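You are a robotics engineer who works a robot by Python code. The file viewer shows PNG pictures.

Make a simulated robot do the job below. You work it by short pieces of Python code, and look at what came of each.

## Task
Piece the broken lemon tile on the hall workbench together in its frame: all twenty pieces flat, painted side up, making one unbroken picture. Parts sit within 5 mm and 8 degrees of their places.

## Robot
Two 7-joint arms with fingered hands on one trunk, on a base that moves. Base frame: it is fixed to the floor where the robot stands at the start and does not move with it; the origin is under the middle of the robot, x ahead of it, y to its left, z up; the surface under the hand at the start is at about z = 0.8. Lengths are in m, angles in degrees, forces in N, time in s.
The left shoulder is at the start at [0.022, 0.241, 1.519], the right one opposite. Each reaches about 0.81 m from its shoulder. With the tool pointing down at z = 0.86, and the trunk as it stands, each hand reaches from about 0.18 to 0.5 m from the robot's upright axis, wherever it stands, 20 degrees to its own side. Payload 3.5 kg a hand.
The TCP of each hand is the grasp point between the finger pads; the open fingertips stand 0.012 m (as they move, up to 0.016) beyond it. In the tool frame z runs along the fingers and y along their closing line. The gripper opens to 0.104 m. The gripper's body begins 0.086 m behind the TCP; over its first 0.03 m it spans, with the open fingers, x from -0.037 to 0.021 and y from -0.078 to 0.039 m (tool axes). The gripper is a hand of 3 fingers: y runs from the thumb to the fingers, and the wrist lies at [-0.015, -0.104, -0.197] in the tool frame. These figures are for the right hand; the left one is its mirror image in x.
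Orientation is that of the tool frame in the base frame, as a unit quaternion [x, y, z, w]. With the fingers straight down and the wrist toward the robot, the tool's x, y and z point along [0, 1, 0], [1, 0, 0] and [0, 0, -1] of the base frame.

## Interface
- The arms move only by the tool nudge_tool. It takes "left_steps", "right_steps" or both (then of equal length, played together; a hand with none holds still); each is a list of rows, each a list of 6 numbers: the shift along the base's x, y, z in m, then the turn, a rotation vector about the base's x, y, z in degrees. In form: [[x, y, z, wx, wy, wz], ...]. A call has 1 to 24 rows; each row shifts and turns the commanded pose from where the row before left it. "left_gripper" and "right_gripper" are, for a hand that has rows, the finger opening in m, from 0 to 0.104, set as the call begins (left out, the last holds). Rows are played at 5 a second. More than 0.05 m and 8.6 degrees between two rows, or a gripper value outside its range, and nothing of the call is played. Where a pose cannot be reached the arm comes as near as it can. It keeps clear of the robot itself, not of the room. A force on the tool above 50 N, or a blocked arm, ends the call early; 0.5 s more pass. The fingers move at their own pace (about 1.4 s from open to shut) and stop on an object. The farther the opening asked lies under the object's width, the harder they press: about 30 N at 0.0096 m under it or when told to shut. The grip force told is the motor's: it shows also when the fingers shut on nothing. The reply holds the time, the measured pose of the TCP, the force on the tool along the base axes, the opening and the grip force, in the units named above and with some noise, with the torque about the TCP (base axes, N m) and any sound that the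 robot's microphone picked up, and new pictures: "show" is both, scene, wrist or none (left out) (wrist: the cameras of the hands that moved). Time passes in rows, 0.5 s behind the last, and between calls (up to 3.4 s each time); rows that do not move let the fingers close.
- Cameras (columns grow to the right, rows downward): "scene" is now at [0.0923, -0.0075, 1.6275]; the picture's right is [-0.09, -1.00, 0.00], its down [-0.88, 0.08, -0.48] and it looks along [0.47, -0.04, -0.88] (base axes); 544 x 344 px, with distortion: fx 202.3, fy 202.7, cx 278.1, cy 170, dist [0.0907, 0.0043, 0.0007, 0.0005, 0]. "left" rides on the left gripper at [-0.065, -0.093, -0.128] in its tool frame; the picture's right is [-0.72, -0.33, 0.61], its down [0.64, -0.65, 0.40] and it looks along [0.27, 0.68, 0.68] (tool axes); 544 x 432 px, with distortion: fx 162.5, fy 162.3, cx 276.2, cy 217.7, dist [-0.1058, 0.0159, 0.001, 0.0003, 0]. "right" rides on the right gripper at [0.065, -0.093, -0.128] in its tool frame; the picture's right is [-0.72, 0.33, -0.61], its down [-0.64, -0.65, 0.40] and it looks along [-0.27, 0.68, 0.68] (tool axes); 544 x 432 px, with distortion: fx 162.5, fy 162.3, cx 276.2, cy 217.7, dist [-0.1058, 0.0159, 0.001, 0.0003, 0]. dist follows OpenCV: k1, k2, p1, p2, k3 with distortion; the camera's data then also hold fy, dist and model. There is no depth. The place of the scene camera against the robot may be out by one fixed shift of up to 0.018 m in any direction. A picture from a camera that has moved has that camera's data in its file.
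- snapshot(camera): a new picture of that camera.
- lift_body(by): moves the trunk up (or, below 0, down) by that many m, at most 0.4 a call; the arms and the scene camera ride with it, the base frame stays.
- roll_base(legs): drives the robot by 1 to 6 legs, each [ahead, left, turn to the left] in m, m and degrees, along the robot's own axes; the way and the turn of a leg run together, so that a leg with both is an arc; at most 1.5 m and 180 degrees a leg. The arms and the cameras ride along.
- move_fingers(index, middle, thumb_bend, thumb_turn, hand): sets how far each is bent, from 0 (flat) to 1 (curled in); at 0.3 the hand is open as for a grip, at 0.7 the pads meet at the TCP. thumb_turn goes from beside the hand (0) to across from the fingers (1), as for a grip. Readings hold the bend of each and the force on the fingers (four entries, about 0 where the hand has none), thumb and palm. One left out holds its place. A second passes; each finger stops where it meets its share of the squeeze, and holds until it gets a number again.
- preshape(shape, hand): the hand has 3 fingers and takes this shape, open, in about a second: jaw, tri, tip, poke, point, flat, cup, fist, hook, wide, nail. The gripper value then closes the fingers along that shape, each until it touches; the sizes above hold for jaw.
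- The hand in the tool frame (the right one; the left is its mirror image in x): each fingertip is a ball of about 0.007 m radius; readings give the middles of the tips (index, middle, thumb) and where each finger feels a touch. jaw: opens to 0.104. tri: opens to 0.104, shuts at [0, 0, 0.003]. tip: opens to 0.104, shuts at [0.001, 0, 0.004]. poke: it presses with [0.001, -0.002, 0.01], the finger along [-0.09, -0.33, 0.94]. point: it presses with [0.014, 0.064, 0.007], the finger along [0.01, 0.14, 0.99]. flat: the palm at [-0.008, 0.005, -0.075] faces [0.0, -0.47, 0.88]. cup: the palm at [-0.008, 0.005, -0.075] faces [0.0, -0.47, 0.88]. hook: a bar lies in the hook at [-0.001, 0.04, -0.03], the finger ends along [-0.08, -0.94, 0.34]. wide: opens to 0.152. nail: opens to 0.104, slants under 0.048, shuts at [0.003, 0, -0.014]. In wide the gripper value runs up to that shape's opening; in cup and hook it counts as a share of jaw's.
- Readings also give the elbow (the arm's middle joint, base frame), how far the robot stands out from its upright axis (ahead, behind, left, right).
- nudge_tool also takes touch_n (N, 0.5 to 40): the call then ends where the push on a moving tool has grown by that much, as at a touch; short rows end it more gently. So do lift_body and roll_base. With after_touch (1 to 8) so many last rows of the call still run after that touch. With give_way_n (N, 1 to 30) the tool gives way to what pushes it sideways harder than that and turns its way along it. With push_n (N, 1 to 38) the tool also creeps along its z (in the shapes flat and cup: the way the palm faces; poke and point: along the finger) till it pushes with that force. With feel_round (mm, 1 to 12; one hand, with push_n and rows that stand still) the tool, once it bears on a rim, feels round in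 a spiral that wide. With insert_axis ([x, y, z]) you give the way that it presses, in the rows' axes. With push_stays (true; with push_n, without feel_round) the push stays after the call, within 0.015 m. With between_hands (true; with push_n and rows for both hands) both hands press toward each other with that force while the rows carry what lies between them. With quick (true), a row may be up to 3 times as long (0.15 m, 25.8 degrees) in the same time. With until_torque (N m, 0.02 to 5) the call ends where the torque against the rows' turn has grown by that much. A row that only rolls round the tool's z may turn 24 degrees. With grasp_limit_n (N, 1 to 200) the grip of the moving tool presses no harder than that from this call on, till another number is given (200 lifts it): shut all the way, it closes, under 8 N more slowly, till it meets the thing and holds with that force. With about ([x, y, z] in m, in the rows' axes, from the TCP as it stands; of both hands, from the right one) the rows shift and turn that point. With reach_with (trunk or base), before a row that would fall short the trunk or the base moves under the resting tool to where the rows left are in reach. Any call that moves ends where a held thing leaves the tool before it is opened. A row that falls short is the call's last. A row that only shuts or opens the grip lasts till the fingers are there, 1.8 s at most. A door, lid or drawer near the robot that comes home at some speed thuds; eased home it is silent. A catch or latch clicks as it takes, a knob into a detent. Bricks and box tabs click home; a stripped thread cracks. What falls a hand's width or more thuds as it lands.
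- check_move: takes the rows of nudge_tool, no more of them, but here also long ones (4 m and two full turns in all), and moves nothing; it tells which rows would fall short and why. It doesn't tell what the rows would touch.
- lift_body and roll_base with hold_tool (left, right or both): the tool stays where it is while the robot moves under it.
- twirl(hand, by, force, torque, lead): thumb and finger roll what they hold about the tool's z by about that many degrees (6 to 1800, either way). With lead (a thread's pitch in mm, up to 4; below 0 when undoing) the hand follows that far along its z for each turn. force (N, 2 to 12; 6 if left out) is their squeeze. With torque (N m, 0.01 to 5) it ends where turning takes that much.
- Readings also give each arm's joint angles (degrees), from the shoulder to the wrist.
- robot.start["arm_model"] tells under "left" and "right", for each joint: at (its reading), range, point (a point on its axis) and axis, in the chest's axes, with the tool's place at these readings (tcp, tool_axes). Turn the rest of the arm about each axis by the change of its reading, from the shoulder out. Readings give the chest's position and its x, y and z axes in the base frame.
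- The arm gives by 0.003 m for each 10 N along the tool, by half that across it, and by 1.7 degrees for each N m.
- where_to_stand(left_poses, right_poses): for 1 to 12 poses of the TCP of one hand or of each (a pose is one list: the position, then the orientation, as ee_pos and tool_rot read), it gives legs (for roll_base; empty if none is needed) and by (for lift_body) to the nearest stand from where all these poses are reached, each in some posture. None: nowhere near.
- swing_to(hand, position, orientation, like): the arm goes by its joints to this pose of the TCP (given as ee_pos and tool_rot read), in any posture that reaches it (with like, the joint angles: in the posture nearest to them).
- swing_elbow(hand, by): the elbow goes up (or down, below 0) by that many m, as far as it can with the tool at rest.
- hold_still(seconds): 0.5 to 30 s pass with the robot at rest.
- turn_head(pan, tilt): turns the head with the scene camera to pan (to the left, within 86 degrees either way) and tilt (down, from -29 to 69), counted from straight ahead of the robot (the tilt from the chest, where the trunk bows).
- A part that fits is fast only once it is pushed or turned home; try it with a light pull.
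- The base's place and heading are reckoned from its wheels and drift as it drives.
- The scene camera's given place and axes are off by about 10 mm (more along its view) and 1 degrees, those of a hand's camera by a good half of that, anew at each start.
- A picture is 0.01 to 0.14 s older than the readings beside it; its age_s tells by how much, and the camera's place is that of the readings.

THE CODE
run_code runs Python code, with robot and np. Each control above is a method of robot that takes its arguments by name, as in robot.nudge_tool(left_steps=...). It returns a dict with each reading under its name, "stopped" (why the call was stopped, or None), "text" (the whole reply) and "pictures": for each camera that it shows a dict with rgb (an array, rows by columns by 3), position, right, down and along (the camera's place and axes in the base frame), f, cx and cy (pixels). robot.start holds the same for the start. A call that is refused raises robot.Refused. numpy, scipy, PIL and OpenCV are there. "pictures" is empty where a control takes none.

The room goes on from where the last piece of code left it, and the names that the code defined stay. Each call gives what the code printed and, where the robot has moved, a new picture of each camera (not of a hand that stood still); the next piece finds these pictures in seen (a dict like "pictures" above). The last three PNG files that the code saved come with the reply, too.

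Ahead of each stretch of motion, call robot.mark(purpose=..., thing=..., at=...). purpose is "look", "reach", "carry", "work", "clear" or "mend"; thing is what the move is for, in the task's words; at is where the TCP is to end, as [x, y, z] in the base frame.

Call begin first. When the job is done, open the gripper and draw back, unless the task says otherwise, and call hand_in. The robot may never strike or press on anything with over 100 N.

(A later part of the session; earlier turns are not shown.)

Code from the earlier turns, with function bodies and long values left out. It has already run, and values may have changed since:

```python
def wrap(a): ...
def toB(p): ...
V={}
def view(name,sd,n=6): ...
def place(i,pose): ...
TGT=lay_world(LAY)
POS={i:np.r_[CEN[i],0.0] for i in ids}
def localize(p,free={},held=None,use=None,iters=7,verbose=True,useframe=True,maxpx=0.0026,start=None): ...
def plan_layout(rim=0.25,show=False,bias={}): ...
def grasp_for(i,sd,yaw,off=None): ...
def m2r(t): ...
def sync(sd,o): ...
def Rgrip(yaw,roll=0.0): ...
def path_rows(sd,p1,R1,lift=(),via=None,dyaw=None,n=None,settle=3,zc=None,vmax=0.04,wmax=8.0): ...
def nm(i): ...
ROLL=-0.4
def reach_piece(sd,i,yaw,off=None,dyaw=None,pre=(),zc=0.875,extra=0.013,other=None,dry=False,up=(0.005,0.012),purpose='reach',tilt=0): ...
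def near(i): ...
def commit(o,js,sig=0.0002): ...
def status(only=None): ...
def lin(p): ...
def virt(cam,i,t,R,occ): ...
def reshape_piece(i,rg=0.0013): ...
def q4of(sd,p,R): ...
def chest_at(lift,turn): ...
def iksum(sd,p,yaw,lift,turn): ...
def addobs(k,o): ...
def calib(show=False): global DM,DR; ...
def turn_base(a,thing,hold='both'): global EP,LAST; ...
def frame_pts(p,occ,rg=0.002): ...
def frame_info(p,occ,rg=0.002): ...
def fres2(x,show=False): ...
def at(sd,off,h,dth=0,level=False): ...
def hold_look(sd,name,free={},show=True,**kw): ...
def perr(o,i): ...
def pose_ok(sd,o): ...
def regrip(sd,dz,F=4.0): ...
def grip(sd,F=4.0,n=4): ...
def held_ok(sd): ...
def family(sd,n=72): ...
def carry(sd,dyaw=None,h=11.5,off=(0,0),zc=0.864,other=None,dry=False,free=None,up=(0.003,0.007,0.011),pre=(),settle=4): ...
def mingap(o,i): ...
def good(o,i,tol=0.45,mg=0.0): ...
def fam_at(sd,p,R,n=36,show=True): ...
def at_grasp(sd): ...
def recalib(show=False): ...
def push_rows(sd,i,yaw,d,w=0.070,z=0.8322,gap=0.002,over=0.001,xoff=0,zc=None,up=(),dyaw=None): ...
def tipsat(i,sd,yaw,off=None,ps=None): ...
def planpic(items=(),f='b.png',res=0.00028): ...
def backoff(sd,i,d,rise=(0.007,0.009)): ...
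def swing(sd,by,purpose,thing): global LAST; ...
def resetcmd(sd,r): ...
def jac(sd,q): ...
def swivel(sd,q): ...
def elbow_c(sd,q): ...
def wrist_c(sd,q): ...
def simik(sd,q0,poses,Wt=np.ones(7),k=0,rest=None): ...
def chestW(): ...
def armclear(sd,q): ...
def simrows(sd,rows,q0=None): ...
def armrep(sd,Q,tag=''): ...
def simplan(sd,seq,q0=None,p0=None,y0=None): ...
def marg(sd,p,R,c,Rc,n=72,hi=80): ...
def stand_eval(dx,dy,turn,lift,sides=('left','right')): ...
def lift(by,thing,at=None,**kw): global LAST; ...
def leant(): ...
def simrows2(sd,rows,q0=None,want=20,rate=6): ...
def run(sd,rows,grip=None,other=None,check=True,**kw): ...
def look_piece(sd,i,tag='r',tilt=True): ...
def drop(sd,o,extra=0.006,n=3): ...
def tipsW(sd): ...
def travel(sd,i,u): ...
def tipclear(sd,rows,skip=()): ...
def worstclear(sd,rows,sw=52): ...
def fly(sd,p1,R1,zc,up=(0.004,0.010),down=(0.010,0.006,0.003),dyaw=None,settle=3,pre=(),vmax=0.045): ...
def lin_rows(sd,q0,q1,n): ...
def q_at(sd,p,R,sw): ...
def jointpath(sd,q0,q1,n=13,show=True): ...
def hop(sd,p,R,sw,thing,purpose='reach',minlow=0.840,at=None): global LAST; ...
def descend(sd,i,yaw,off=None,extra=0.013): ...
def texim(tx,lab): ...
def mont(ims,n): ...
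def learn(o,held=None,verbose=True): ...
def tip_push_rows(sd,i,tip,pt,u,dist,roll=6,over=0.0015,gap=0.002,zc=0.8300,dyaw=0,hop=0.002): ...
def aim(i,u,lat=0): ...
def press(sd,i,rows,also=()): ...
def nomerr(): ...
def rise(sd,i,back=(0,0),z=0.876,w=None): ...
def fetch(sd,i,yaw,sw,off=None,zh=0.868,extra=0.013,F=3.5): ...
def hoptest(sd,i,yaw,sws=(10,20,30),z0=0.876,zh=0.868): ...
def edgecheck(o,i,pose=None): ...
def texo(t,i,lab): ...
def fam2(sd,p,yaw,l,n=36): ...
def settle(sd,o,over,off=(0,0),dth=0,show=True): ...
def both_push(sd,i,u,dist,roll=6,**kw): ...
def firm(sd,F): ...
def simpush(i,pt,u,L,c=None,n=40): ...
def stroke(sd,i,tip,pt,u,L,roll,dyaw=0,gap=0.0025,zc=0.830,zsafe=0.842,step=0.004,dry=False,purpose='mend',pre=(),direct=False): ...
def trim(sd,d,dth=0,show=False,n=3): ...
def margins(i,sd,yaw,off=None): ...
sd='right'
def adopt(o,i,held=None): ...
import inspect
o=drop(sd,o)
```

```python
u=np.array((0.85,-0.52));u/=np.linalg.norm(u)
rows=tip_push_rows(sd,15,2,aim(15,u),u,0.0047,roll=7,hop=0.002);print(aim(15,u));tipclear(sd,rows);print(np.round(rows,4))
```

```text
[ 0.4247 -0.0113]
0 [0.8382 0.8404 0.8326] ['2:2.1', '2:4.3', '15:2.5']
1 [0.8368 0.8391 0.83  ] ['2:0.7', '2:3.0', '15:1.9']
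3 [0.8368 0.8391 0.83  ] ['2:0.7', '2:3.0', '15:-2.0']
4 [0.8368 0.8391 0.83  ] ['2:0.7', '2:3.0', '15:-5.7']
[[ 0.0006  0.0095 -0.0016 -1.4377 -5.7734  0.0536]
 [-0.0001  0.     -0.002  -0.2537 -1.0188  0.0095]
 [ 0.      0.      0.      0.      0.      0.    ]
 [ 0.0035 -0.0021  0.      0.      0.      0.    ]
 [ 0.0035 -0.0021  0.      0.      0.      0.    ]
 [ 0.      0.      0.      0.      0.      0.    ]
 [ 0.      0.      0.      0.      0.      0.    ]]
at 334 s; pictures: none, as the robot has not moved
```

```python
rows=tip_push_rows(sd,15,2,aim(15,u),u,0.0047,roll=8.4,hop=0.002);tipclear(sd,rows)
o=press(sd,15,rows,also=[2,3,11,16])
print(margins(18,'right',60))
hoptest(sd,18,60,sws=(20,28,40),z0=0.876,zh=0.87)
```

```text
0 [0.8396 0.8419 0.8326] ['2:3.5', '2:5.8', '15:2.5']
1 [0.8385 0.8407 0.83  ] ['2:2.4', '2:4.6', '15:1.9']
3 [0.8385 0.8407 0.83  ] ['2:2.4', '2:4.6', '15:-2.0']
4 [0.8385 0.8407 0.83  ] ['2:2.4', '2:4.6', '15:-5.7']
right t 335.6 stop None pos [ 0.4586 -0.021   0.8388] err mm [-1.8 -1.4 -0.2] rot err [-0.16 -0.09 -0.22] yaw -14.0 
   F [0.3, 1.6, -0.3] w 0.0553 g 0.0 q [41.8, -0.9, -71.1, 93.0, -11.7, -93.3, 73.3] elb [ 0.202 -0.246  0.974] 
   tips [[0.006, 0.0339, 0.0054], [-0.0105, 0.0349, 0.0034], [0.0003, -0.0351, 0.0031]] ff [0.1, 0.0, 0.1, 0.0, 0.9, 0.1] chest [ 0.0415 -0.0078  1.2179]
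[None, None, [-0.0001, -0.0305, 0.0048]] [-0.71, 0.18, 0.36]
15 [ 0.4508 -0.0266  0.8307] [  0.79  -0.22 -10.22] sig [0.53 0.53 0.72 0.54 0.6  0.2 ]
cam shift [-1.3  -0.68 -0.68] [-0.04  0.08  0.11] sig [0.15 0.16 0.12] step 0.005 frame ([5, 0, 0, 15], np.float64(0.09))
  1[0.6,-0.2,0.1d r0.12 f0.8] 2[-0.1,0.1,0.0d r0.19 f0.2] 3[0.0,0.2,-0.2d r0.11 f0.8] 4[0.1,-0.4,-0.2d r0.06 f0.8] 5[-0.2,0.1,0.2d r0.14 f0.9] 6[0.0,0.1,0.0d r0.22 f0.7] 8[-0.0,0.0,-0.0d r0.11 f0.9] 10[0.1,0.1,-0.3d r0.12 f0.5] 12[-0.1,0.2,-0.1d r0.19 f0.4] 15[3.9,-2.1,-1.0d r0.12 f0.5] 16[0.0,-0.0,0.2d r0.06 f0.3] 17[-0.1,-0.1,0.4d r0.19 f0.7] 19[0.0,-0.2,-0.0d r0.19 f0.9] 20[-0.0,0.1,0.2d r0.05 f0.9]
shift [ 3.87 -2.08 -0.99]
gaps {(3, 15): [-0.1, 0.1], (2, 15): [-0.1, -0.0], (11, 15): [0.1, 0.4], (15, 16): [1.4, 2.2]}
gaps {(3, 20): [1.3, 3.0], (3, 15): [-0.1, 0.1], (2, 3): [-0.0, -0.0], (2, 13): [0.3, 1.4], (2, 11): [0.2, 0.4], (2, 15): [-0.1, -0.0], (11, 13): [0.8, 0.3], (11, 14): [-0.1, 0.5], (11, 15): [0.1, 0.4], (11, 16): [3.6, 2.4], (10, 11): [3.3, 3.0], (10, 16): [0.5, -0.2], (5, 16): [0.1, 0.2], (8, 16): [0.5, 0.3], (15, 16): [1.4, 2.2], (3, 'F'): [0.5, 1.6], (2, 'F'): [-0.0, 0.9], (11, 'R'): [-0.2, -0.1]}
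piece 18 r yaw 60 off -1.0 w 42 angs [2, 2, 2] dy -0.5 to nearest corner [14.4, 9.8, 21.9]
  arm: wall 153 mm, bench 71 mm, joint margin 13 (j6), |j6|min 99, end elbow [ 0.108 -0.396  0.966] sw 20
   sw 20 [  25.   25.    7.   96.   61. -102.  -61.] low 0.804 high 0.878 xmax 0.458
  arm: wall 153 mm, bench 73 mm, joint margin 16 (j6), |j6|min 97, end elbow [ 0.098 -0.418  0.976] sw 27
   sw 28 [ 24.  30.   2.  96.  66. -97. -59.] low 0.792 high 0.878 xmax 0.458
  arm: wall 152 mm, bench 74 mm, joint margin 16 (j6), |j6|min 88, end elbow [ 0.087 -0.451  1.   ] sw 40
   sw 40 [ 25.  39.  -7.  96.  74. -88. -55.] low 0.777 high 0.878 xmax 0.458
at 336 s; pictures: scene, right, a.png
```

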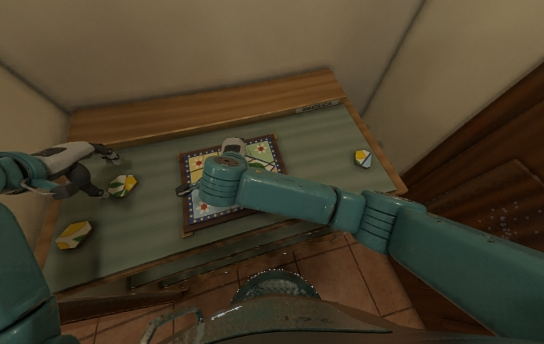

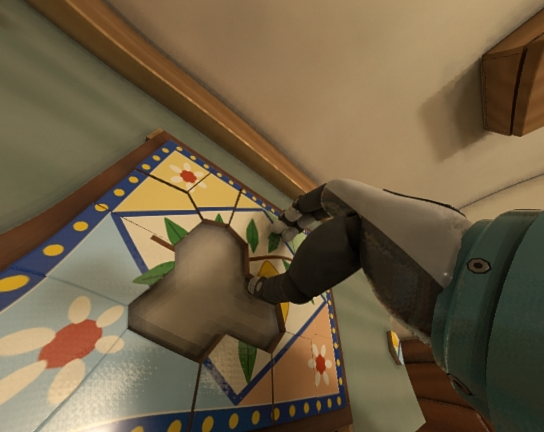

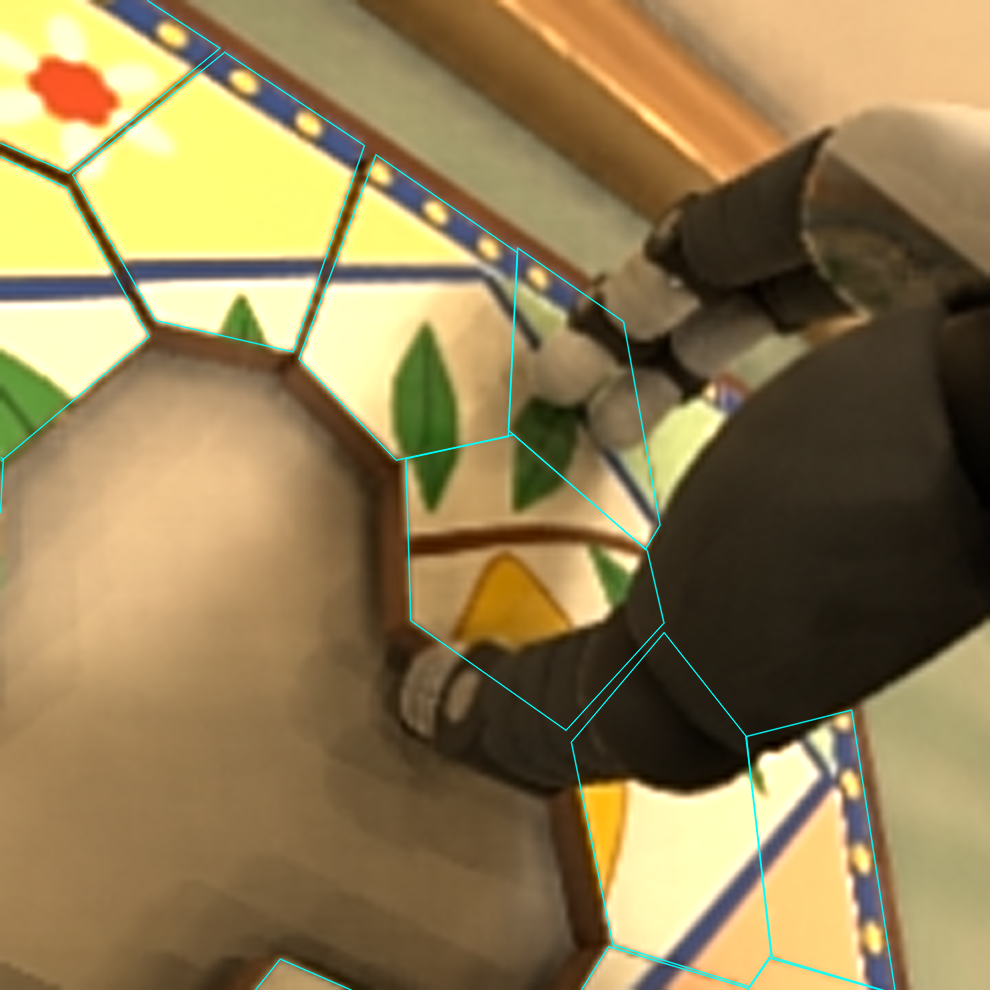

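```python
plan_layout(rim=0.1,show=True)
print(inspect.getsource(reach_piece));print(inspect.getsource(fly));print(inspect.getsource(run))
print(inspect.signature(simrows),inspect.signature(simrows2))
```

```text
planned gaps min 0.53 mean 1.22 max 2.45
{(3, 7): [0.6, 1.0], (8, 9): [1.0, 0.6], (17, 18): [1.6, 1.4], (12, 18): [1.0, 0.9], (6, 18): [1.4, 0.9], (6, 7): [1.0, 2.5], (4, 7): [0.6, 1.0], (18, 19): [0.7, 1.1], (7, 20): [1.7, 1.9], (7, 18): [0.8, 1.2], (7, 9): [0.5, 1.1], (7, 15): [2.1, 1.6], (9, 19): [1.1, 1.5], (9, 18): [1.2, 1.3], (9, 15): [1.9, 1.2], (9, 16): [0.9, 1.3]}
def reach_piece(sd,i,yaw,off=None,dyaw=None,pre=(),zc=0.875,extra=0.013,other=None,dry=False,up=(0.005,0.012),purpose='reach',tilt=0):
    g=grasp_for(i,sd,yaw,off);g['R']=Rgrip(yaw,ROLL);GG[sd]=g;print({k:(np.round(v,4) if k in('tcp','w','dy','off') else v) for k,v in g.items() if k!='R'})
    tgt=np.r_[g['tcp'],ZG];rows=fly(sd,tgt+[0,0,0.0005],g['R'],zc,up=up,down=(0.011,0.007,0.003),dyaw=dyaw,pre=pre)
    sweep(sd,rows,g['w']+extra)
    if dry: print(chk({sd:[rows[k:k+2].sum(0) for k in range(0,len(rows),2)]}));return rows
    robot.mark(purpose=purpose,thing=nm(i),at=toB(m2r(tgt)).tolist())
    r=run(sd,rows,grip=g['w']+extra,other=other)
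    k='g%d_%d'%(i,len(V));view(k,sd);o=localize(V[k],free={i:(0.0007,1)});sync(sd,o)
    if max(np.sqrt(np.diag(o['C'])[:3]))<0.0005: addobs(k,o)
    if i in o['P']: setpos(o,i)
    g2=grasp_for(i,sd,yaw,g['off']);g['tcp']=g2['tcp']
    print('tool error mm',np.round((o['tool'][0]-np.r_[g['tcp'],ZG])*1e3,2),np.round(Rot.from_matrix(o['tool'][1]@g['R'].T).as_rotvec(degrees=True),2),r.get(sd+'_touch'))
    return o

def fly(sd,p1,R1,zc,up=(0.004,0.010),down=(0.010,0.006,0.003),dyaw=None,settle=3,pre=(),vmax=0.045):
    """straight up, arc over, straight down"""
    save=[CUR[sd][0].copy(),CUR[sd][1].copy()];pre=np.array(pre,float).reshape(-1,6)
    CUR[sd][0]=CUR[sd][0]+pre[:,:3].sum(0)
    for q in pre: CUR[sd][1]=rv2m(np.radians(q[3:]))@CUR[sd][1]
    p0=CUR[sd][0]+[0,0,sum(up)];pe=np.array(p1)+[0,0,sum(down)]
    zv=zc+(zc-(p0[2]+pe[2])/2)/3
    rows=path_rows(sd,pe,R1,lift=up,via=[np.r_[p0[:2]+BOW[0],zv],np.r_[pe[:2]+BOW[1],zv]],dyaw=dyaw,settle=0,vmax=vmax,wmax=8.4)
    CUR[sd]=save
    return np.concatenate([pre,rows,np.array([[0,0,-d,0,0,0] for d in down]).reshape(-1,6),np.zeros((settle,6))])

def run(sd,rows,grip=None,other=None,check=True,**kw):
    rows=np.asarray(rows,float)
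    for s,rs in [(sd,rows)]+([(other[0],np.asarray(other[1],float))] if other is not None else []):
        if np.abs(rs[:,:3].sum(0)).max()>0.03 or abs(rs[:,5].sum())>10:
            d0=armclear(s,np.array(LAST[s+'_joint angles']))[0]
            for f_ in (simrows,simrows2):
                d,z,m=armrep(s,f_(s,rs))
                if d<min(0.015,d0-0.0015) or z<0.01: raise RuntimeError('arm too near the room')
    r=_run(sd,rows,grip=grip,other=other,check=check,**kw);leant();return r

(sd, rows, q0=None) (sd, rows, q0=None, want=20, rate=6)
at 336 s; pictures: none, as the robot has not moved
```

```python
pre=[[-0.002,0.0012,0,0,0,0]]
rows=reach_piece(sd,18,60,dyaw=74,pre=pre,zc=0.872,dry=True)
for f_ in (simrows,simrows2):
    Q=f_(sd,rows);armrep(sd,Q);print(np.round(Q[::4]))
for z0,zh in ((0.89,0.88),(0.9,0.9)):
    hoptest(sd,18,60,sws=(10,20),z0=z0,zh=zh)
for y in range(-60,130,5):
    g=grasp_for(18,'right',y)
    if g['worst']<11: print(margins(18,'right',y),'->',round(y+wrap(TGT[18][2]-POS[18][2])))
```

```text
{'i': 18, 'sd': 'right', 'yaw': 60, 'off': np.float64(-0.001), 'tcp': array([ 0.3934, -0.3693]), 'w': np.float64(0.0416), 'dy': np.float64(-0.0005), 'angs': [2, 2, 2], 'worst': np.float64(1.8857582949563116)}
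clear mm {2: (2.8, 0), 3: (2.8, 0), 15: (-3.9, 0), 18: (5.0, 18)} rows 24
every row is in reach
right fingertips at the last pose, as now bent (base frame): [[0.559, -0.376, 0.822], [0.575, -0.381, 0.822], [0.541, -0.444, 0.822]]
  arm: wall 77 mm, bench 71 mm, joint margin 19 (j6), |j6|min 42, end elbow [ 0.097 -0.521  1.108] sw 86
[[ 42.  -1. -71.  93. -12. -94.  73.]
 [ 43.   3. -70. 101.  -7. -93.  67.]
 [ 45.  30. -64. 118.  16. -75.  48.]
 [ 51.  63. -64. 113.  67. -43.  -2.]
 [ 53.  65. -64.  96. 101. -49. -52.]
 [ 51.  63. -65.  91. 102. -50. -59.]]
  arm: wall 79 mm, bench 71 mm, joint margin 19 (j6), |j6|min 44, end elbow [ 0.094 -0.519  1.101] sw 84
[[ 42.  -1. -71.  93. -12. -94.  73.]
 [ 41.   3. -68. 101.  -9. -92.  65.]
 [ 42.  29. -61. 118.  16. -76.  46.]
 [ 48.  62. -60. 113.  66. -45.  -3.]
 [ 49.  65. -60.  96.  99. -51. -52.]
 [ 48.  62. -61.  91. 101. -51. -59.]]
  arm: wall 153 mm, bench 72 mm, joint margin 5 (j6), |j6|min 101, end elbow [ 0.125 -0.369  0.958] sw 10
   sw 10 [  27.   18.   13.   97.   54. -110.  -64.] low 0.832 high 0.892 xmax 0.458
  arm: wall 153 mm, bench 74 mm, joint margin 12 (j6), |j6|min 101, end elbow [ 0.11  -0.399  0.968] sw 20
   sw 20 [  25.   25.    7.   97.   61. -103.  -60.] low 0.816 high 0.892 xmax 0.458
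  arm: wall 153 mm, bench 75 mm, joint margin 3 (j6), |j6|min 103, end elbow [ 0.132 -0.374  0.963] sw 10
   sw 10 [  28.   19.   13.   99.   55. -112.  -62.] low 0.846 high 0.902 xmax 0.458
  arm: wall 153 mm, bench 73 mm, joint margin 10 (j6), |j6|min 103, end elbow [ 0.116 -0.404  0.973] sw 20
   sw 20 [  27.   26.    7.   99.   63. -105.  -57.] low 0.830 high 0.902 xmax 0.458
piece 18 r yaw -55 off -1.0 w 55 angs [2, 2, -10] dy -0.6 to nearest corner [4.3, 0.5, 7.3] -> -126
piece 18 r yaw -50 off -1.0 w 54 angs [-3, -3, -5] dy 0.8 to nearest corner [1.2, 3.5, 10.2] -> -121
piece 18 r yaw -45 off 1.0 w 54 angs [-8, -8, 0] dy 2.3 to nearest corner [0.1, 4.5, 15.0] -> -116
piece 18 r yaw 0 off -1.0 w 57 angs [-6, -6, -6] dy 1.7 to nearest corner [1.6, 8.0, 3.1] -> -71
piece 18 r yaw 55 off -1.0 w 42 angs [7, 7, -3] dy -2.0 to nearest corner [16.8, 7.3, 19.5] -> -16
piece 18 r yaw 60 off -1.0 w 42 angs [2, 2, 2] dy -0.5 to nearest corner [14.4, 9.8, 21.9] -> -11
piece 18 r yaw 65 off -1.0 w 42 angs [-3, -3, 7] dy 0.9 to nearest corner [12.0, 12.3, 20.4] -> -6
piece 18 r yaw 125 off -2.0 w 54 angs [10, 10, -2] dy -2.9 to nearest corner [15.9, 0.2, 7.5] -> 54
at 336 s; pictures: scene
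```

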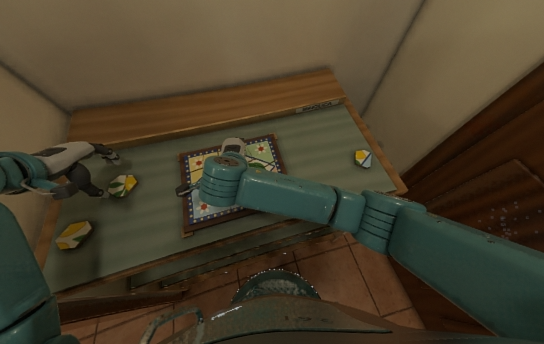

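```python
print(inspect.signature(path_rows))
g=grasp_for(18,'right',60)
for (x,y,z,yw) in ((0.44,-0.12,0.88,15),(0.43,-0.17,0.88,28),(0.42,-0.22,0.88,38)):
    rows=fly(sd,np.array([x,y,z]),Rgrip(yw,ROLL),0.876,up=(0.005,0.012),down=(),dyaw=yw+14,pre=pre,settle=0)
    Q=simrows(sd,rows);armrep(sd,Q);print(len(rows),np.round(Q[-1]))
    for sw in (28,40):
        q1=q_at(sd,np.r_[g['tcp'],0.872],Rgrip(60,ROLL),sw);P,low=jointpath(sd,Q[-1],q1,show=False);print('   sw',sw,'low %.3f high %.3f'%(low.min(),P[:,2].max()))
```

```text
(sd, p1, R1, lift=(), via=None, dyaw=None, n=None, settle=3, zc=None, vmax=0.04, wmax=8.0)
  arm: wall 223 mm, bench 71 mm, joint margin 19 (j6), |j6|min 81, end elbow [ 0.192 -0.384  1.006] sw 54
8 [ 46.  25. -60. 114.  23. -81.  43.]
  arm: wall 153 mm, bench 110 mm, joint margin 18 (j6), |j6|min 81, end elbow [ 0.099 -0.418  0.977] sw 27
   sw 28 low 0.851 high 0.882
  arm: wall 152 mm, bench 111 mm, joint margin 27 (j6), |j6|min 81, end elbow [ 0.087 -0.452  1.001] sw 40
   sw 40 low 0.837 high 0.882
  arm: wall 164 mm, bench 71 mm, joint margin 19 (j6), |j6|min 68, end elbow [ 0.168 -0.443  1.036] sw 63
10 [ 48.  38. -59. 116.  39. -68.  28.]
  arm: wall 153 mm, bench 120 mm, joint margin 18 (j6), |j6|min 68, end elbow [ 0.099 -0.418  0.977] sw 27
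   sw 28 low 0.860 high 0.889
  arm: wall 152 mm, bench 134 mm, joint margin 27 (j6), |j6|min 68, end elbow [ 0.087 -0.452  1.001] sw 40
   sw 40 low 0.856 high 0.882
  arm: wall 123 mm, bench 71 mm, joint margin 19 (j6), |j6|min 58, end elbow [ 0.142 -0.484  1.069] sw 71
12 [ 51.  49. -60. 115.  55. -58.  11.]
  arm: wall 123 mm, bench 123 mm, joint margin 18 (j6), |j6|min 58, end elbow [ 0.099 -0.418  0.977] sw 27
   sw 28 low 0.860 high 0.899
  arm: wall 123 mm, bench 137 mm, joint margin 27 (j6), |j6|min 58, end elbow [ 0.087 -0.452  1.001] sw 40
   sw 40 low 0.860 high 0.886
at 336 s; pictures: none, as the robot has not moved
```

```python
rows=fly(sd,np.array([0.44,-0.12,0.88]),Rgrip(15,ROLL),0.876,up=(0.005,0.012),down=(),dyaw=29,pre=pre,settle=0)
robot.mark(purpose='clear',thing=nm(15),at=toB(m2r(np.array([0.44,-0.12,0.88]))).tolist())
r=run(sd,rows)
k='u15_%d'%len(V);nb=[2,3,11,15,16];o=localize(view(k,sd),free={j:(0.0004,0.8) for j in nb});sync(sd,o);commit(o,nb);status([15])
if not r['stopped']: o=fetch(sd,18,60,26,off=-0.001,zh=0.872,extra=0.013,F=4.5)
```

```text
arm: wall 223 mm, bench 71 mm, joint margin 19 (j6), |j6|min 81, end elbow [ 0.192 -0.384  1.006] sw 54
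  arm: wall 229 mm, bench 71 mm, joint margin 19 (j6), |j6|min 82, end elbow [ 0.187 -0.378  0.998] sw 51
right t 337.6 stop None pos [ 0.441  -0.1181  0.8819] err mm [-2.2  1.5  0.7] rot err [-0.11 -0.12 -0.12] yaw 15.1 
   F [0.4, -0.2, 0.4] w 0.0548 g 0.0 q [46.2, 24.8, -59.8, 114.8, 22.9, -81.9, 42.6] elb [ 0.19  -0.384  1.006] 
   tips [[0.006, 0.0339, 0.0054], [-0.0105, 0.0349, 0.0034], [0.0003, -0.0351, 0.0031]] ff [0.0, 0.0, 0.0, 0.0, 0.0, 0.0] chest [ 0.0416 -0.0079  1.2178]
cam shift [-2.14  0.2   0.09] [-0.   -0.    0.11] sig [0.16 0.13 0.11] step 0.001 frame ([6, 15, 21, 19], np.float64(0.14))
  1[0.6,-0.2,0.1d r0.13 f0.8] 2[0.1,0.0,-0.2d r0.18 f0.8] 3[0.0,-0.1,0.3d r0.06 f0.8] 4[0.1,-0.3,-0.2d r0.09 f0.8] 5[-0.1,0.0,0.1d r0.17 f0.9] 6[0.1,0.2,-0.1d r0.13 f0.7] 7[-0.0,0.0,0.0d r0.21 f0.8] 8[0.0,-0.1,-0.0d r0.11 f0.9] 10[-0.1,-0.0,-0.3d r0.13 f0.9] 11[0.1,0.1,0.0d r0.13 f0.9] 12[0.0,0.1,-0.1d r0.15 f0.8] 13[-0.1,0.2,0.0d r0.07 f0.8] 14[0.0,0.1,-0.1d r0.15 f0.3] 15[-0.0,-0.0,0.1d r0.08 f0.9] 16[-0.1,-0.0,-0.1d r0.07 f0.9] 17[0.3,-0.2,-0.2d r0.14 f0.9] 18[0.0,-0.0,-0.0d r0.12 f0.6] 19[0.1,-0.3,-0.1d r0.11 f0.9] 20[0.1,0.0,0.1d r0.07 f0.8]
gaps {(3, 15): [-0.1, -0.0], (2, 15): [-0.2, 0.1], (11, 15): [0.1, 0.4], (15, 16): [1.6, 2.2]}
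  arm: wall 153 mm, bench 107 mm, joint margin 16 (j6), |j6|min 82, end elbow [ 0.102 -0.411  0.973] sw 25
lowest tip 0.8536
right t 340.1 stop None pos [ 0.3973 -0.3703  0.8721] err mm [-0.3 -0.5 -0.3] rot err [ 0.07 -0.15  0.2 ] yaw 60.5 
   F [0.0, -0.6, 0.6] w 0.0548 g 0.1 q [24.5, 29.1, 3.3, 96.4, 64.7, -98.2, -59.5] elb [ 0.1   -0.411  0.975] 
   tips [[0.006, 0.0339, 0.0054], [-0.0105, 0.0349, 0.0034], [0.0003, -0.0351, 0.0031]] ff [0.0, 0.1, 0.0, 0.0, 0.1, 0.0] chest [ 0.0417 -0.0078  1.2176]
cam shift [-0.06  0.14 -0.58] [-0.07  0.01  0.02] sig [0.61 0.63 0.64] step 0.000 frame None
  5[0.0,0.0,0.0d r0.23 f0.8] 18[0.0,-0.3,-0.1d r0.12 f0.7]
clear mm {18: (5.0, 2)} rows 8
  arm: wall 152 mm, bench 95 mm, joint margin 18 (j6), |j6|min 93, end elbow [ 0.092 -0.403  0.965] sw 26
  arm: wall 152 mm, bench 97 mm, joint margin 20 (j6), |j6|min 91, end elbow [ 0.09  -0.411  0.969] sw 29
right t 341.8 stop None pos [ 0.3984 -0.3709  0.8251] err mm [ 1.2 -1.1 -0.9] rot err [ 0.13 -0.27  0.37] yaw 60.5 
   F [-1.1, -0.1, -0.3] w 0.0545 g 0.0 q [22.0, 27.9, 1.8, 91.0, 62.8, -92.4, -65.3] elb [ 0.09  -0.407  0.967] 
   tips [[0.006, 0.0339, 0.0054], [-0.0114, 0.0342, 0.0041], [0.0003, -0.0351, 0.0031]] ff [0.0, 0.0, 0.1, 0.0, 0.0, 0.0] chest [ 0.0416 -0.0079  1.2176]
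cam shift [-0.09 -0.34  0.14] [-0.02 -0.05 -0.01] sig [0.65 0.63 0.64] step 0.000 frame None
  18[0.1,0.2,-0.4d r0.14 f0.7]
tool error mm [-0.04 -0.74  1.4 ] [ 0.04 -0.03  0.08] None
right t 343.1 stop None pos [ 0.3969 -0.3716  0.8245] err mm [-0.3 -1.8  0.2] rot err [ 0.02 -0.23  0.37] yaw 60.5 
   F [-0.6, -0.7, 2.3] w 0.0365 g 4.6 q [21.7, 27.8, 1.8, 91.1, 62.7, -92.3, -65.4] elb [ 0.092 -0.404  0.965] 
   tips [[0.0056, 0.023, 0.0039], [-0.0111, 0.0229, 0.003], [-0.0007, -0.0294, 0.0026]] ff [1.9, 1.6, 0.0, 0.0, 4.6, 0.0] chest [ 0.0415 -0.0079  1.2176]
[[0.0062, 0.0179, 0.0044], [-0.0113, 0.0184, 0.004], [0.0007, -0.0264, 0.0058]]
cam shift [ 0.13  0.24 -0.18] [ 0.01 -0.    0.02] sig [0.86 0.86 0.71] step 0.002 frame None
  18[-1.4,-2.7,-1.3d r0.14 f0.5]
in hand [-1.6  -3.74  2.07] tool [ 0.3932 -0.3689  0.8236]
True
edges out of outline, mm ['17:0.17(4)', '12:0.14(3)', '6:0.12(12) turn 1.4']
at 343 s; pictures: scene, right, a.png
```

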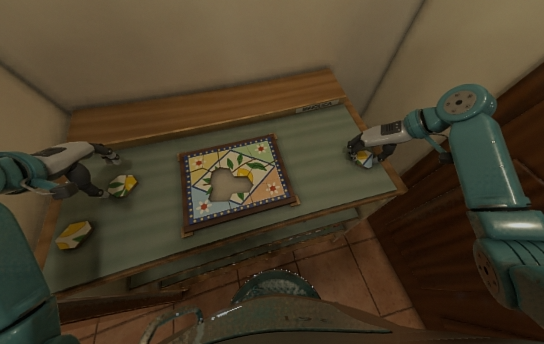

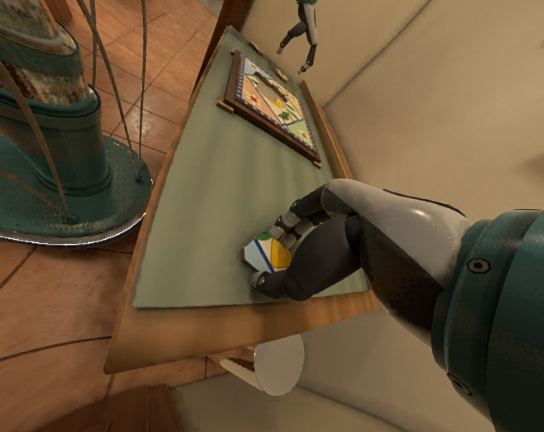

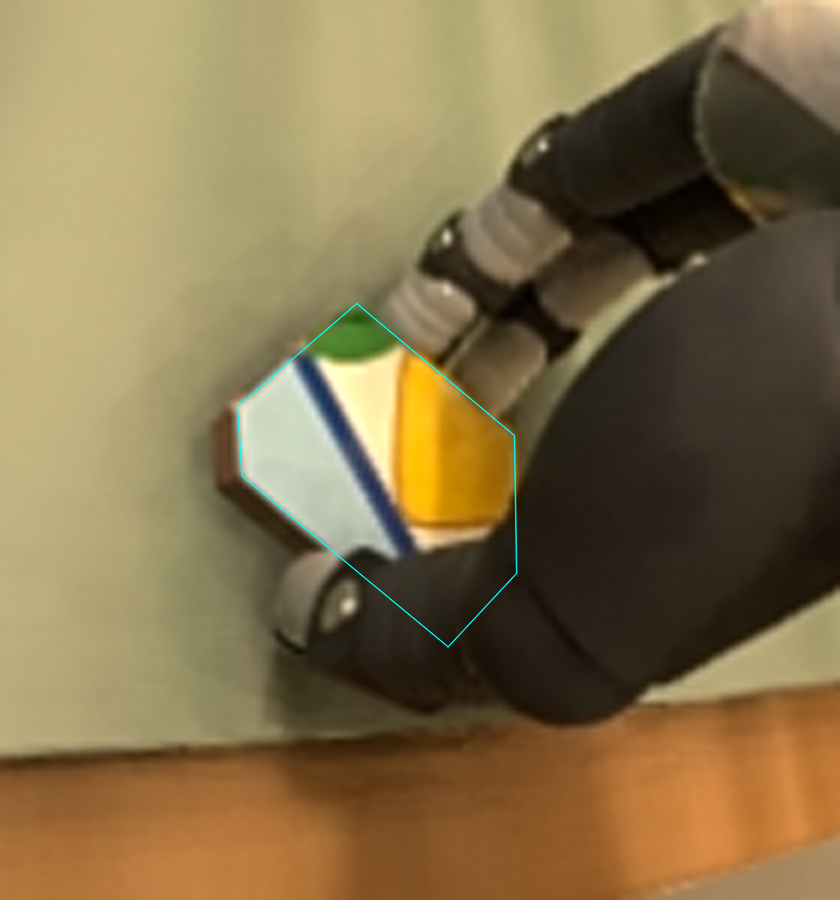

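```python
plan_layout(rim=0.1,show=True)
rows=carry(sd,dyaw=-71,h=13.5,off=(1.2,-0.9),zc=0.862,dry=True)
for f_ in (simrows,simrows2):
    Q=f_(sd,rows);armrep(sd,Q);print(np.round(Q[-1]),len(rows))
```

```text
planned gaps min 0.55 mean 1.22 max 2.51
{(3, 7): [0.7, 0.9], (8, 9): [1.0, 0.7], (17, 18): [1.6, 1.5], (12, 18): [1.0, 0.9], (6, 18): [1.4, 0.9], (6, 7): [1.1, 2.5], (4, 7): [0.6, 1.1], (18, 19): [0.7, 1.1], (7, 20): [1.7, 1.9], (7, 18): [0.8, 1.3], (7, 9): [0.5, 1.1], (7, 15): [2.1, 1.6], (9, 19): [1.1, 1.5], (9, 18): [1.2, 1.3], (9, 15): [1.8, 1.3], (9, 16): [0.9, 1.2]}
clear mm {6: (3.5, 22), 12: (3.5, 22), 17: (3.5, 22), 19: (3.5, 22)} rows 27
every row is in reach
right fingertips at the last pose, as now bent (base frame): [[0.508, -0.003, 0.842], [0.508, -0.02, 0.842], [0.455, -0.009, 0.842]]
  arm: wall 153 mm, bench 96 mm, joint margin -4 (j2), |j6|min 84, end elbow [ 0.069 -0.102  0.954] sw -13
[  7. -26. -45.  95. -43. -84.  36.] 27
  arm: wall 153 mm, bench 74 mm, joint margin 13 (j6), |j6|min 89, end elbow [ 0.286 -0.237  1.069] sw 79
[ 68.  -5. -99.  95.  25. -96. 102.] 27
at 343 s; pictures: scene
```

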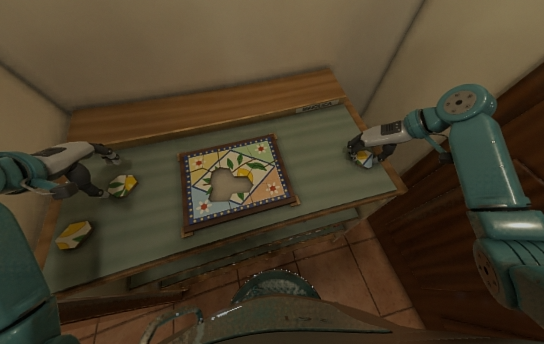

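```python
o=carry(sd,dyaw=-71,h=13.5,off=(1.2,-0.9),zc=0.862)
```

```text
clear mm {6: (3.5, 22), 12: (3.5, 22), 17: (3.5, 22), 19: (3.5, 22)} rows 27
  arm: wall 153 mm, bench 96 mm, joint margin -4 (j2), |j6|min 84, end elbow [ 0.069 -0.102  0.954] sw -13
  arm: wall 153 mm, bench 74 mm, joint margin 13 (j6), |j6|min 89, end elbow [ 0.286 -0.237  1.069] sw 79
   elbow on the way [ 0.096 -0.308  0.928] [18.9, 11.8, -35.3, 121.8, 11.1, -87.2, 12.4]
right t 349.1 stop None pos [0.3998 0.0377 0.8466] err mm [ 0.4 -0.5  0.9] rot err [ 0.06 -0.    0.21] yaw -9.2 
   F [-1.1, 0.4, -0.1] w 0.0365 g 4.0 q [36.2, -8.4, -69.5, 95.3, -10.3, -99.9, 67.2] elb [ 0.181 -0.205  0.962] 
   tips [[0.0056, 0.023, 0.0039], [-0.012, 0.0233, 0.0043], [-0.0007, -0.0294, 0.0026]] ff [2.7, 1.7, 0.1, 0.1, 4.5, 0.0] chest [ 0.0415 -0.0079  1.2181]
[[0.0059, 0.0179, 0.0042], [-0.0108, 0.0185, 0.004], [0.0, -0.0241, 0.0034]]
cam shift [-1.03 -0.83 -0.71] [-0.03 -0.04  0.09] sig [0.18 0.18 0.16] step 0.006 frame ([0, 0, 14, 21], np.float64(0.08))
  1[0.6,-0.1,0.1d r0.13 f0.8] 3[-0.0,-0.0,-0.0d r0.25 f0.3] 4[0.1,-0.4,-0.3d r0.07 f0.8] 5[-0.1,0.1,0.0d r0.20 f0.8] 6[0.2,0.1,-0.0d r0.09 f0.7] 7[-0.0,0.0,-0.0d r0.21 f0.9] 8[-0.1,-0.0,-0.1d r0.08 f0.6] 10[-0.0,0.0,-0.0d r0.21 f0.1] 12[-0.0,0.1,-0.1d r0.15 f0.9] 17[0.1,-0.1,-0.1d r0.30 f0.8] 19[0.0,-0.2,-0.1d r0.15 f0.5] 20[0.1,0.2,0.2d r0.06 f0.8]
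  held moved (world axes) [ 0.31  0.31 -0.04] [ 0.82  0.17 -0.28] rel 0.14 frac 0.46 sig [0.22 0.19 0.31 0.78 0.8  0.67]
piece 18 vs target: xy mm [ 3.42 -2.11] bottom over floor 13.44 rot [ 1.02  0.44 -0.28]
gaps {(17, 18): [5.2, 5.0], (12, 18): [4.4, 4.2], (6, 18): [1.8, 1.2], (18, 19): [1.1, 1.6]}
err [ 3.38 -2.02 13.44 -0.28]
at 349 s; pictures: scene, right, a.png
```

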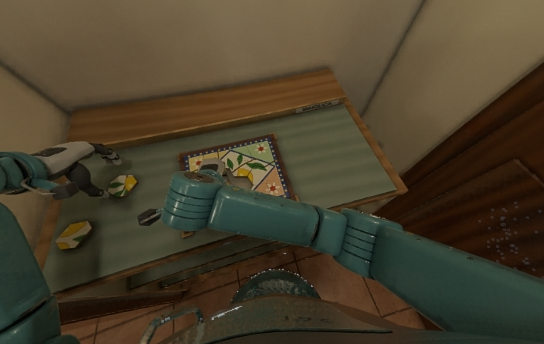

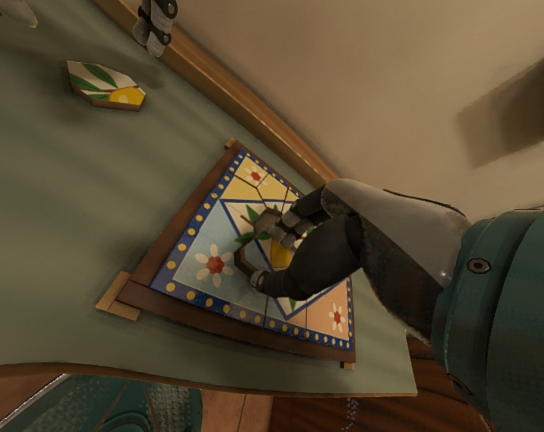

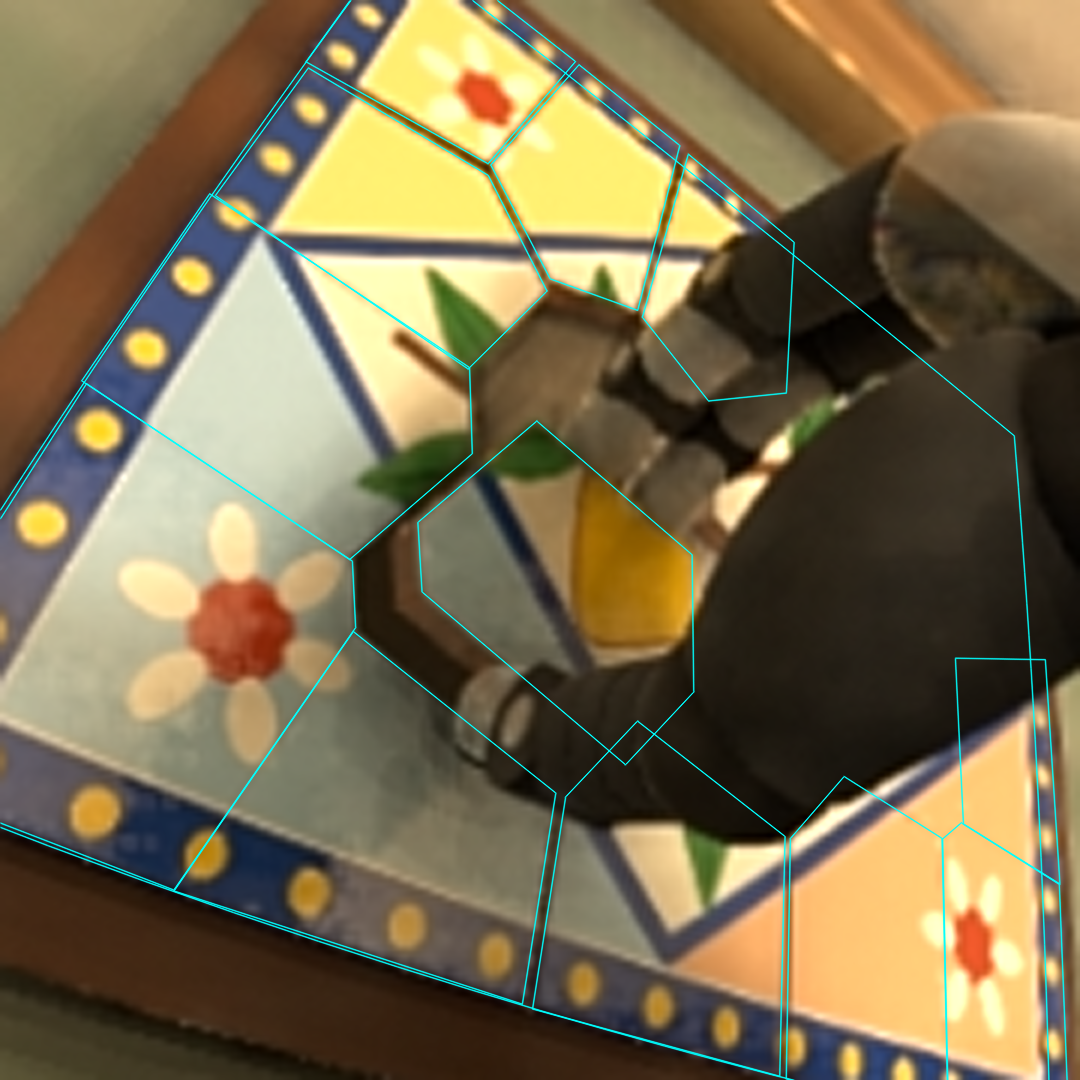

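```python
o=settle(sd,o,'piece',off=(2.6,-1.65))
print(mingap(o,18));edgecheck(o,18)
```

```text
right t 350.2 stop None pos [0.3994 0.0392 0.843 ] err mm [0.8 0.6 1. ] rot err [ 0.06 -0.   -0.07] yaw -9.2 
   F [0.6, -1.0, 1.5] w 0.0365 g 4.4 q [38.4, -7.5, -72.2, 95.0, -7.6, -99.9, 70.4] elb [ 0.192 -0.209  0.97 ] 
   tips [[0.0056, 0.023, 0.0039], [-0.012, 0.0233, 0.0043], [-0.0007, -0.0294, 0.0026]] ff [2.8, 1.9, 0.0, 0.0, 5.4, 0.0] chest [ 0.0416 -0.0079  1.2178]
[[0.0065, 0.0182, 0.0042], [-0.0119, 0.0181, 0.0032], [0.0011, -0.0256, 0.0042]] [0.18, -0.22, 0.47]
cam shift [-1.4  -0.64 -0.6 ] [-0.02  0.08  0.12] sig [0.17 0.18 0.16] step 0.005 frame ([0, 0, 17, 21], np.float64(0.06))
  1[0.5,-0.1,0.1d r0.14 f0.8] 3[-0.0,0.0,-0.0d r0.28 f0.3] 4[0.1,-0.4,-0.3d r0.07 f0.8] 5[-0.1,0.1,0.0d r0.20 f0.8] 6[0.1,0.1,-0.0d r0.11 f0.7] 7[-0.0,-0.0,-0.0d r0.20 f0.9] 8[-0.1,-0.0,-0.1d r0.07 f0.6] 10[-0.0,0.0,-0.0d r0.26 f0.1] 12[-0.0,0.2,-0.1d r0.15 f0.9] 17[0.2,-0.1,-0.1d r0.31 f0.8] 19[0.0,-0.2,-0.2d r0.14 f0.4] 20[0.1,0.2,0.3d r0.06 f0.8]
  held moved (world axes) [ 0.33  0.3  -0.02] [ 0.81  0.15 -0.27] rel 0.14 frac 0.46 sig [0.22 0.19 0.31 0.77 0.79 0.66]
piece 18 vs target: xy mm [ 1.68 -1.41] bottom over floor 9.26 rot [ 1.01  0.46 -0.28]
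gaps {(17, 18): [3.3, 3.0], (12, 18): [3.0, 2.9], (6, 18): [1.9, 1.4], (18, 19): [0.7, 1.1]}
err [ 1.64 -1.32  9.26 -0.28]
0.5119959430623552
edges out of outline, mm ['17:0.08(4)', '12:0.07(3)', '6:0.80(11) turn 1.9']
at 350 s; pictures: scene, right, a.png
```

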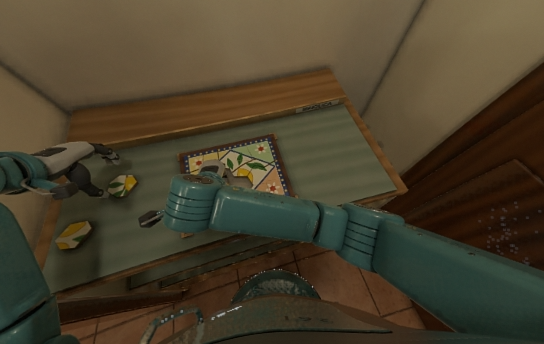

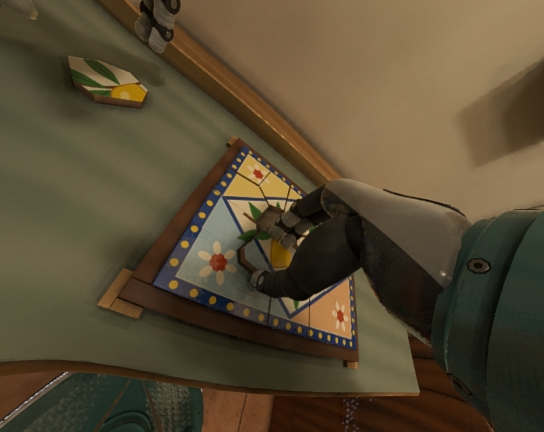

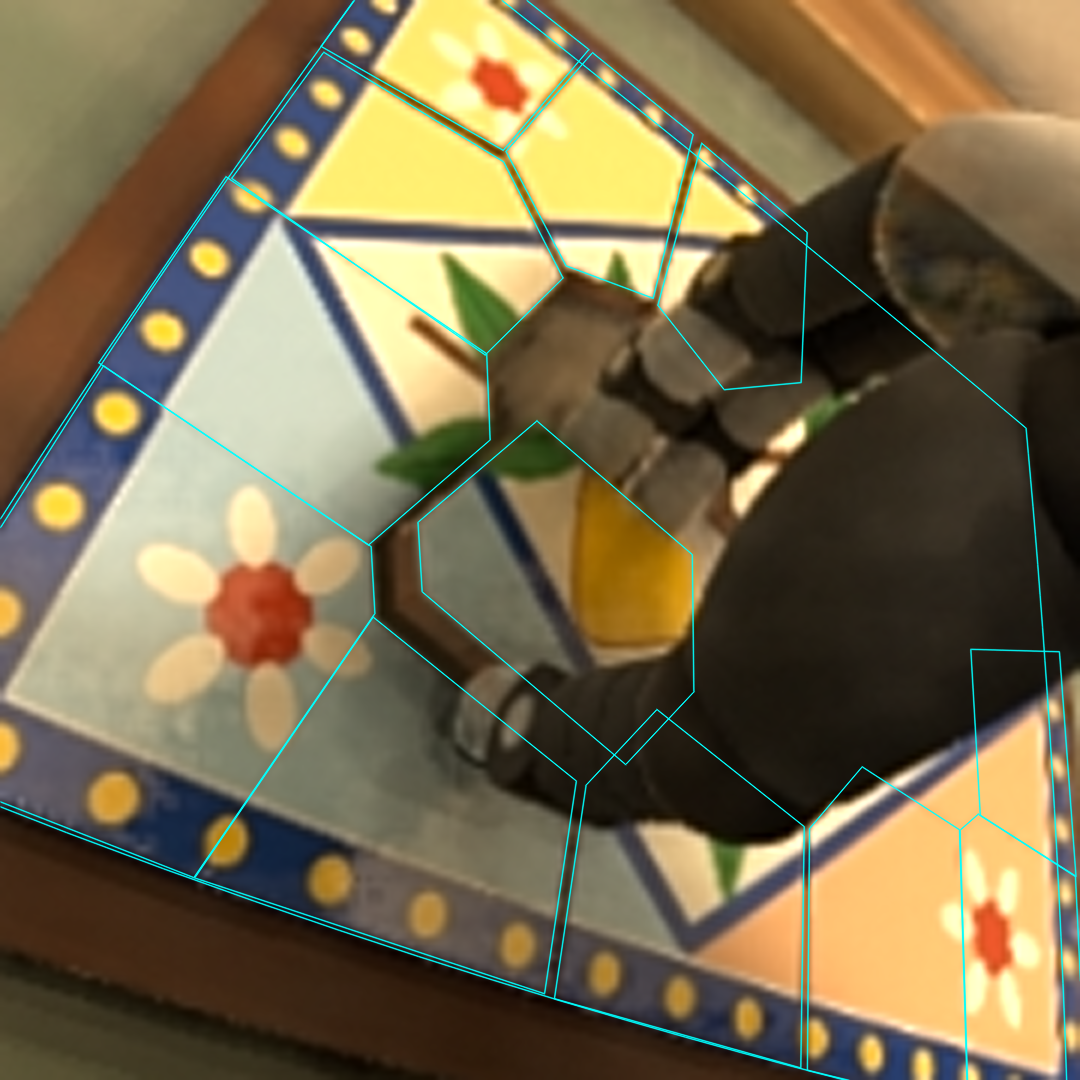

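```python
o=drop(sd,o)
print(np.round(tipsW(sd),4),np.round(place(18,POS[18]),4))
u=np.array((-0.8,0.6))
rows=both_push(sd,18,u,0.003,roll=6)
```

```text
right t 351.8 stop None pos [0.3992 0.0394 0.843 ] err mm [0.6 0.9 1. ] rot err [ 0.06 -0.   -0.07] yaw -9.2 
   F [-0.6, 0.5, -0.1] w 0.0465 g 0.0 q [38.4, -7.5, -72.2, 95.0, -7.6, -99.9, 70.5] elb [ 0.192 -0.213  0.967] 
   tips [[0.0062, 0.0275, 0.0043], [-0.0125, 0.0281, 0.0048], [0.0008, -0.036, 0.0028]] ff [0.0, 0.1, 0.0, 0.0, 0.2, 0.0] chest [ 0.0416 -0.0079  1.2178]
None
18 [0.3922 0.0378 0.829 ] [  1.84  -0.1  -70.17] sig [0.61 0.51 1.03 1.49 1.46 1.07]
cam shift [-1.38 -0.48 -0.57] [-0.02  0.11  0.11] sig [0.19 0.2  0.17] step 0.004 frame ([0, 0, 17, 21], np.float64(0.1))
  1[0.5,-0.1,0.2d r0.14 f0.8] 3[-0.0,0.0,0.0d r0.26 f0.2] 4[0.1,-0.4,-0.3d r0.07 f0.8] 5[-0.1,0.0,0.0d r0.20 f0.8] 6[0.3,0.1,-0.0d r0.12 f0.7] 7[-0.0,-0.0,-0.1d r0.21 f0.9] 8[-0.0,-0.0,-0.1d r0.07 f0.6] 10[-0.0,0.0,-0.0d r0.26 f0.1] 12[-0.0,0.2,-0.1d r0.16 f0.9] 17[0.2,-0.2,-0.3d r0.36 f0.6] 18[0.1,0.5,0.3d r0.23 f0.7] 19[0.1,-0.2,-0.1d r0.15 f0.3] 20[0.1,0.2,0.1d r0.06 f0.8]
shift [0.12 0.51 0.35]
gaps {(17, 18): [3.2, 3.3], (12, 18): [2.8, 2.7], (6, 18): [1.5, 1.2], (18, 19): [1.2, 1.5]}
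[[0.4236 0.0401 0.8365]
 [0.4212 0.0215 0.8359]
 [0.3601 0.0452 0.8379]] [[0.4097 0.0148]
 [0.3845 0.0092]
 [0.3671 0.021 ]
 [0.3772 0.0645]
 [0.387  0.069 ]
 [0.4162 0.0547]]
travel [0.0034 0.004 ]
0 [0.8324 0.8318 0.8394] ['18:2.0', '18:2.3', '17:3.3']
1 [0.8303 0.8297 0.8383] ['18:1.5', '18:2.0', '17:2.2']
3 [0.8303 0.8297 0.8383] ['18:-1.3', '18:-0.9', '17:2.2']
4 [0.8303 0.8297 0.8383] ['18:-4.1', '18:-3.8', '17:2.2']
at 352 s; pictures: scene, right, a.png
```

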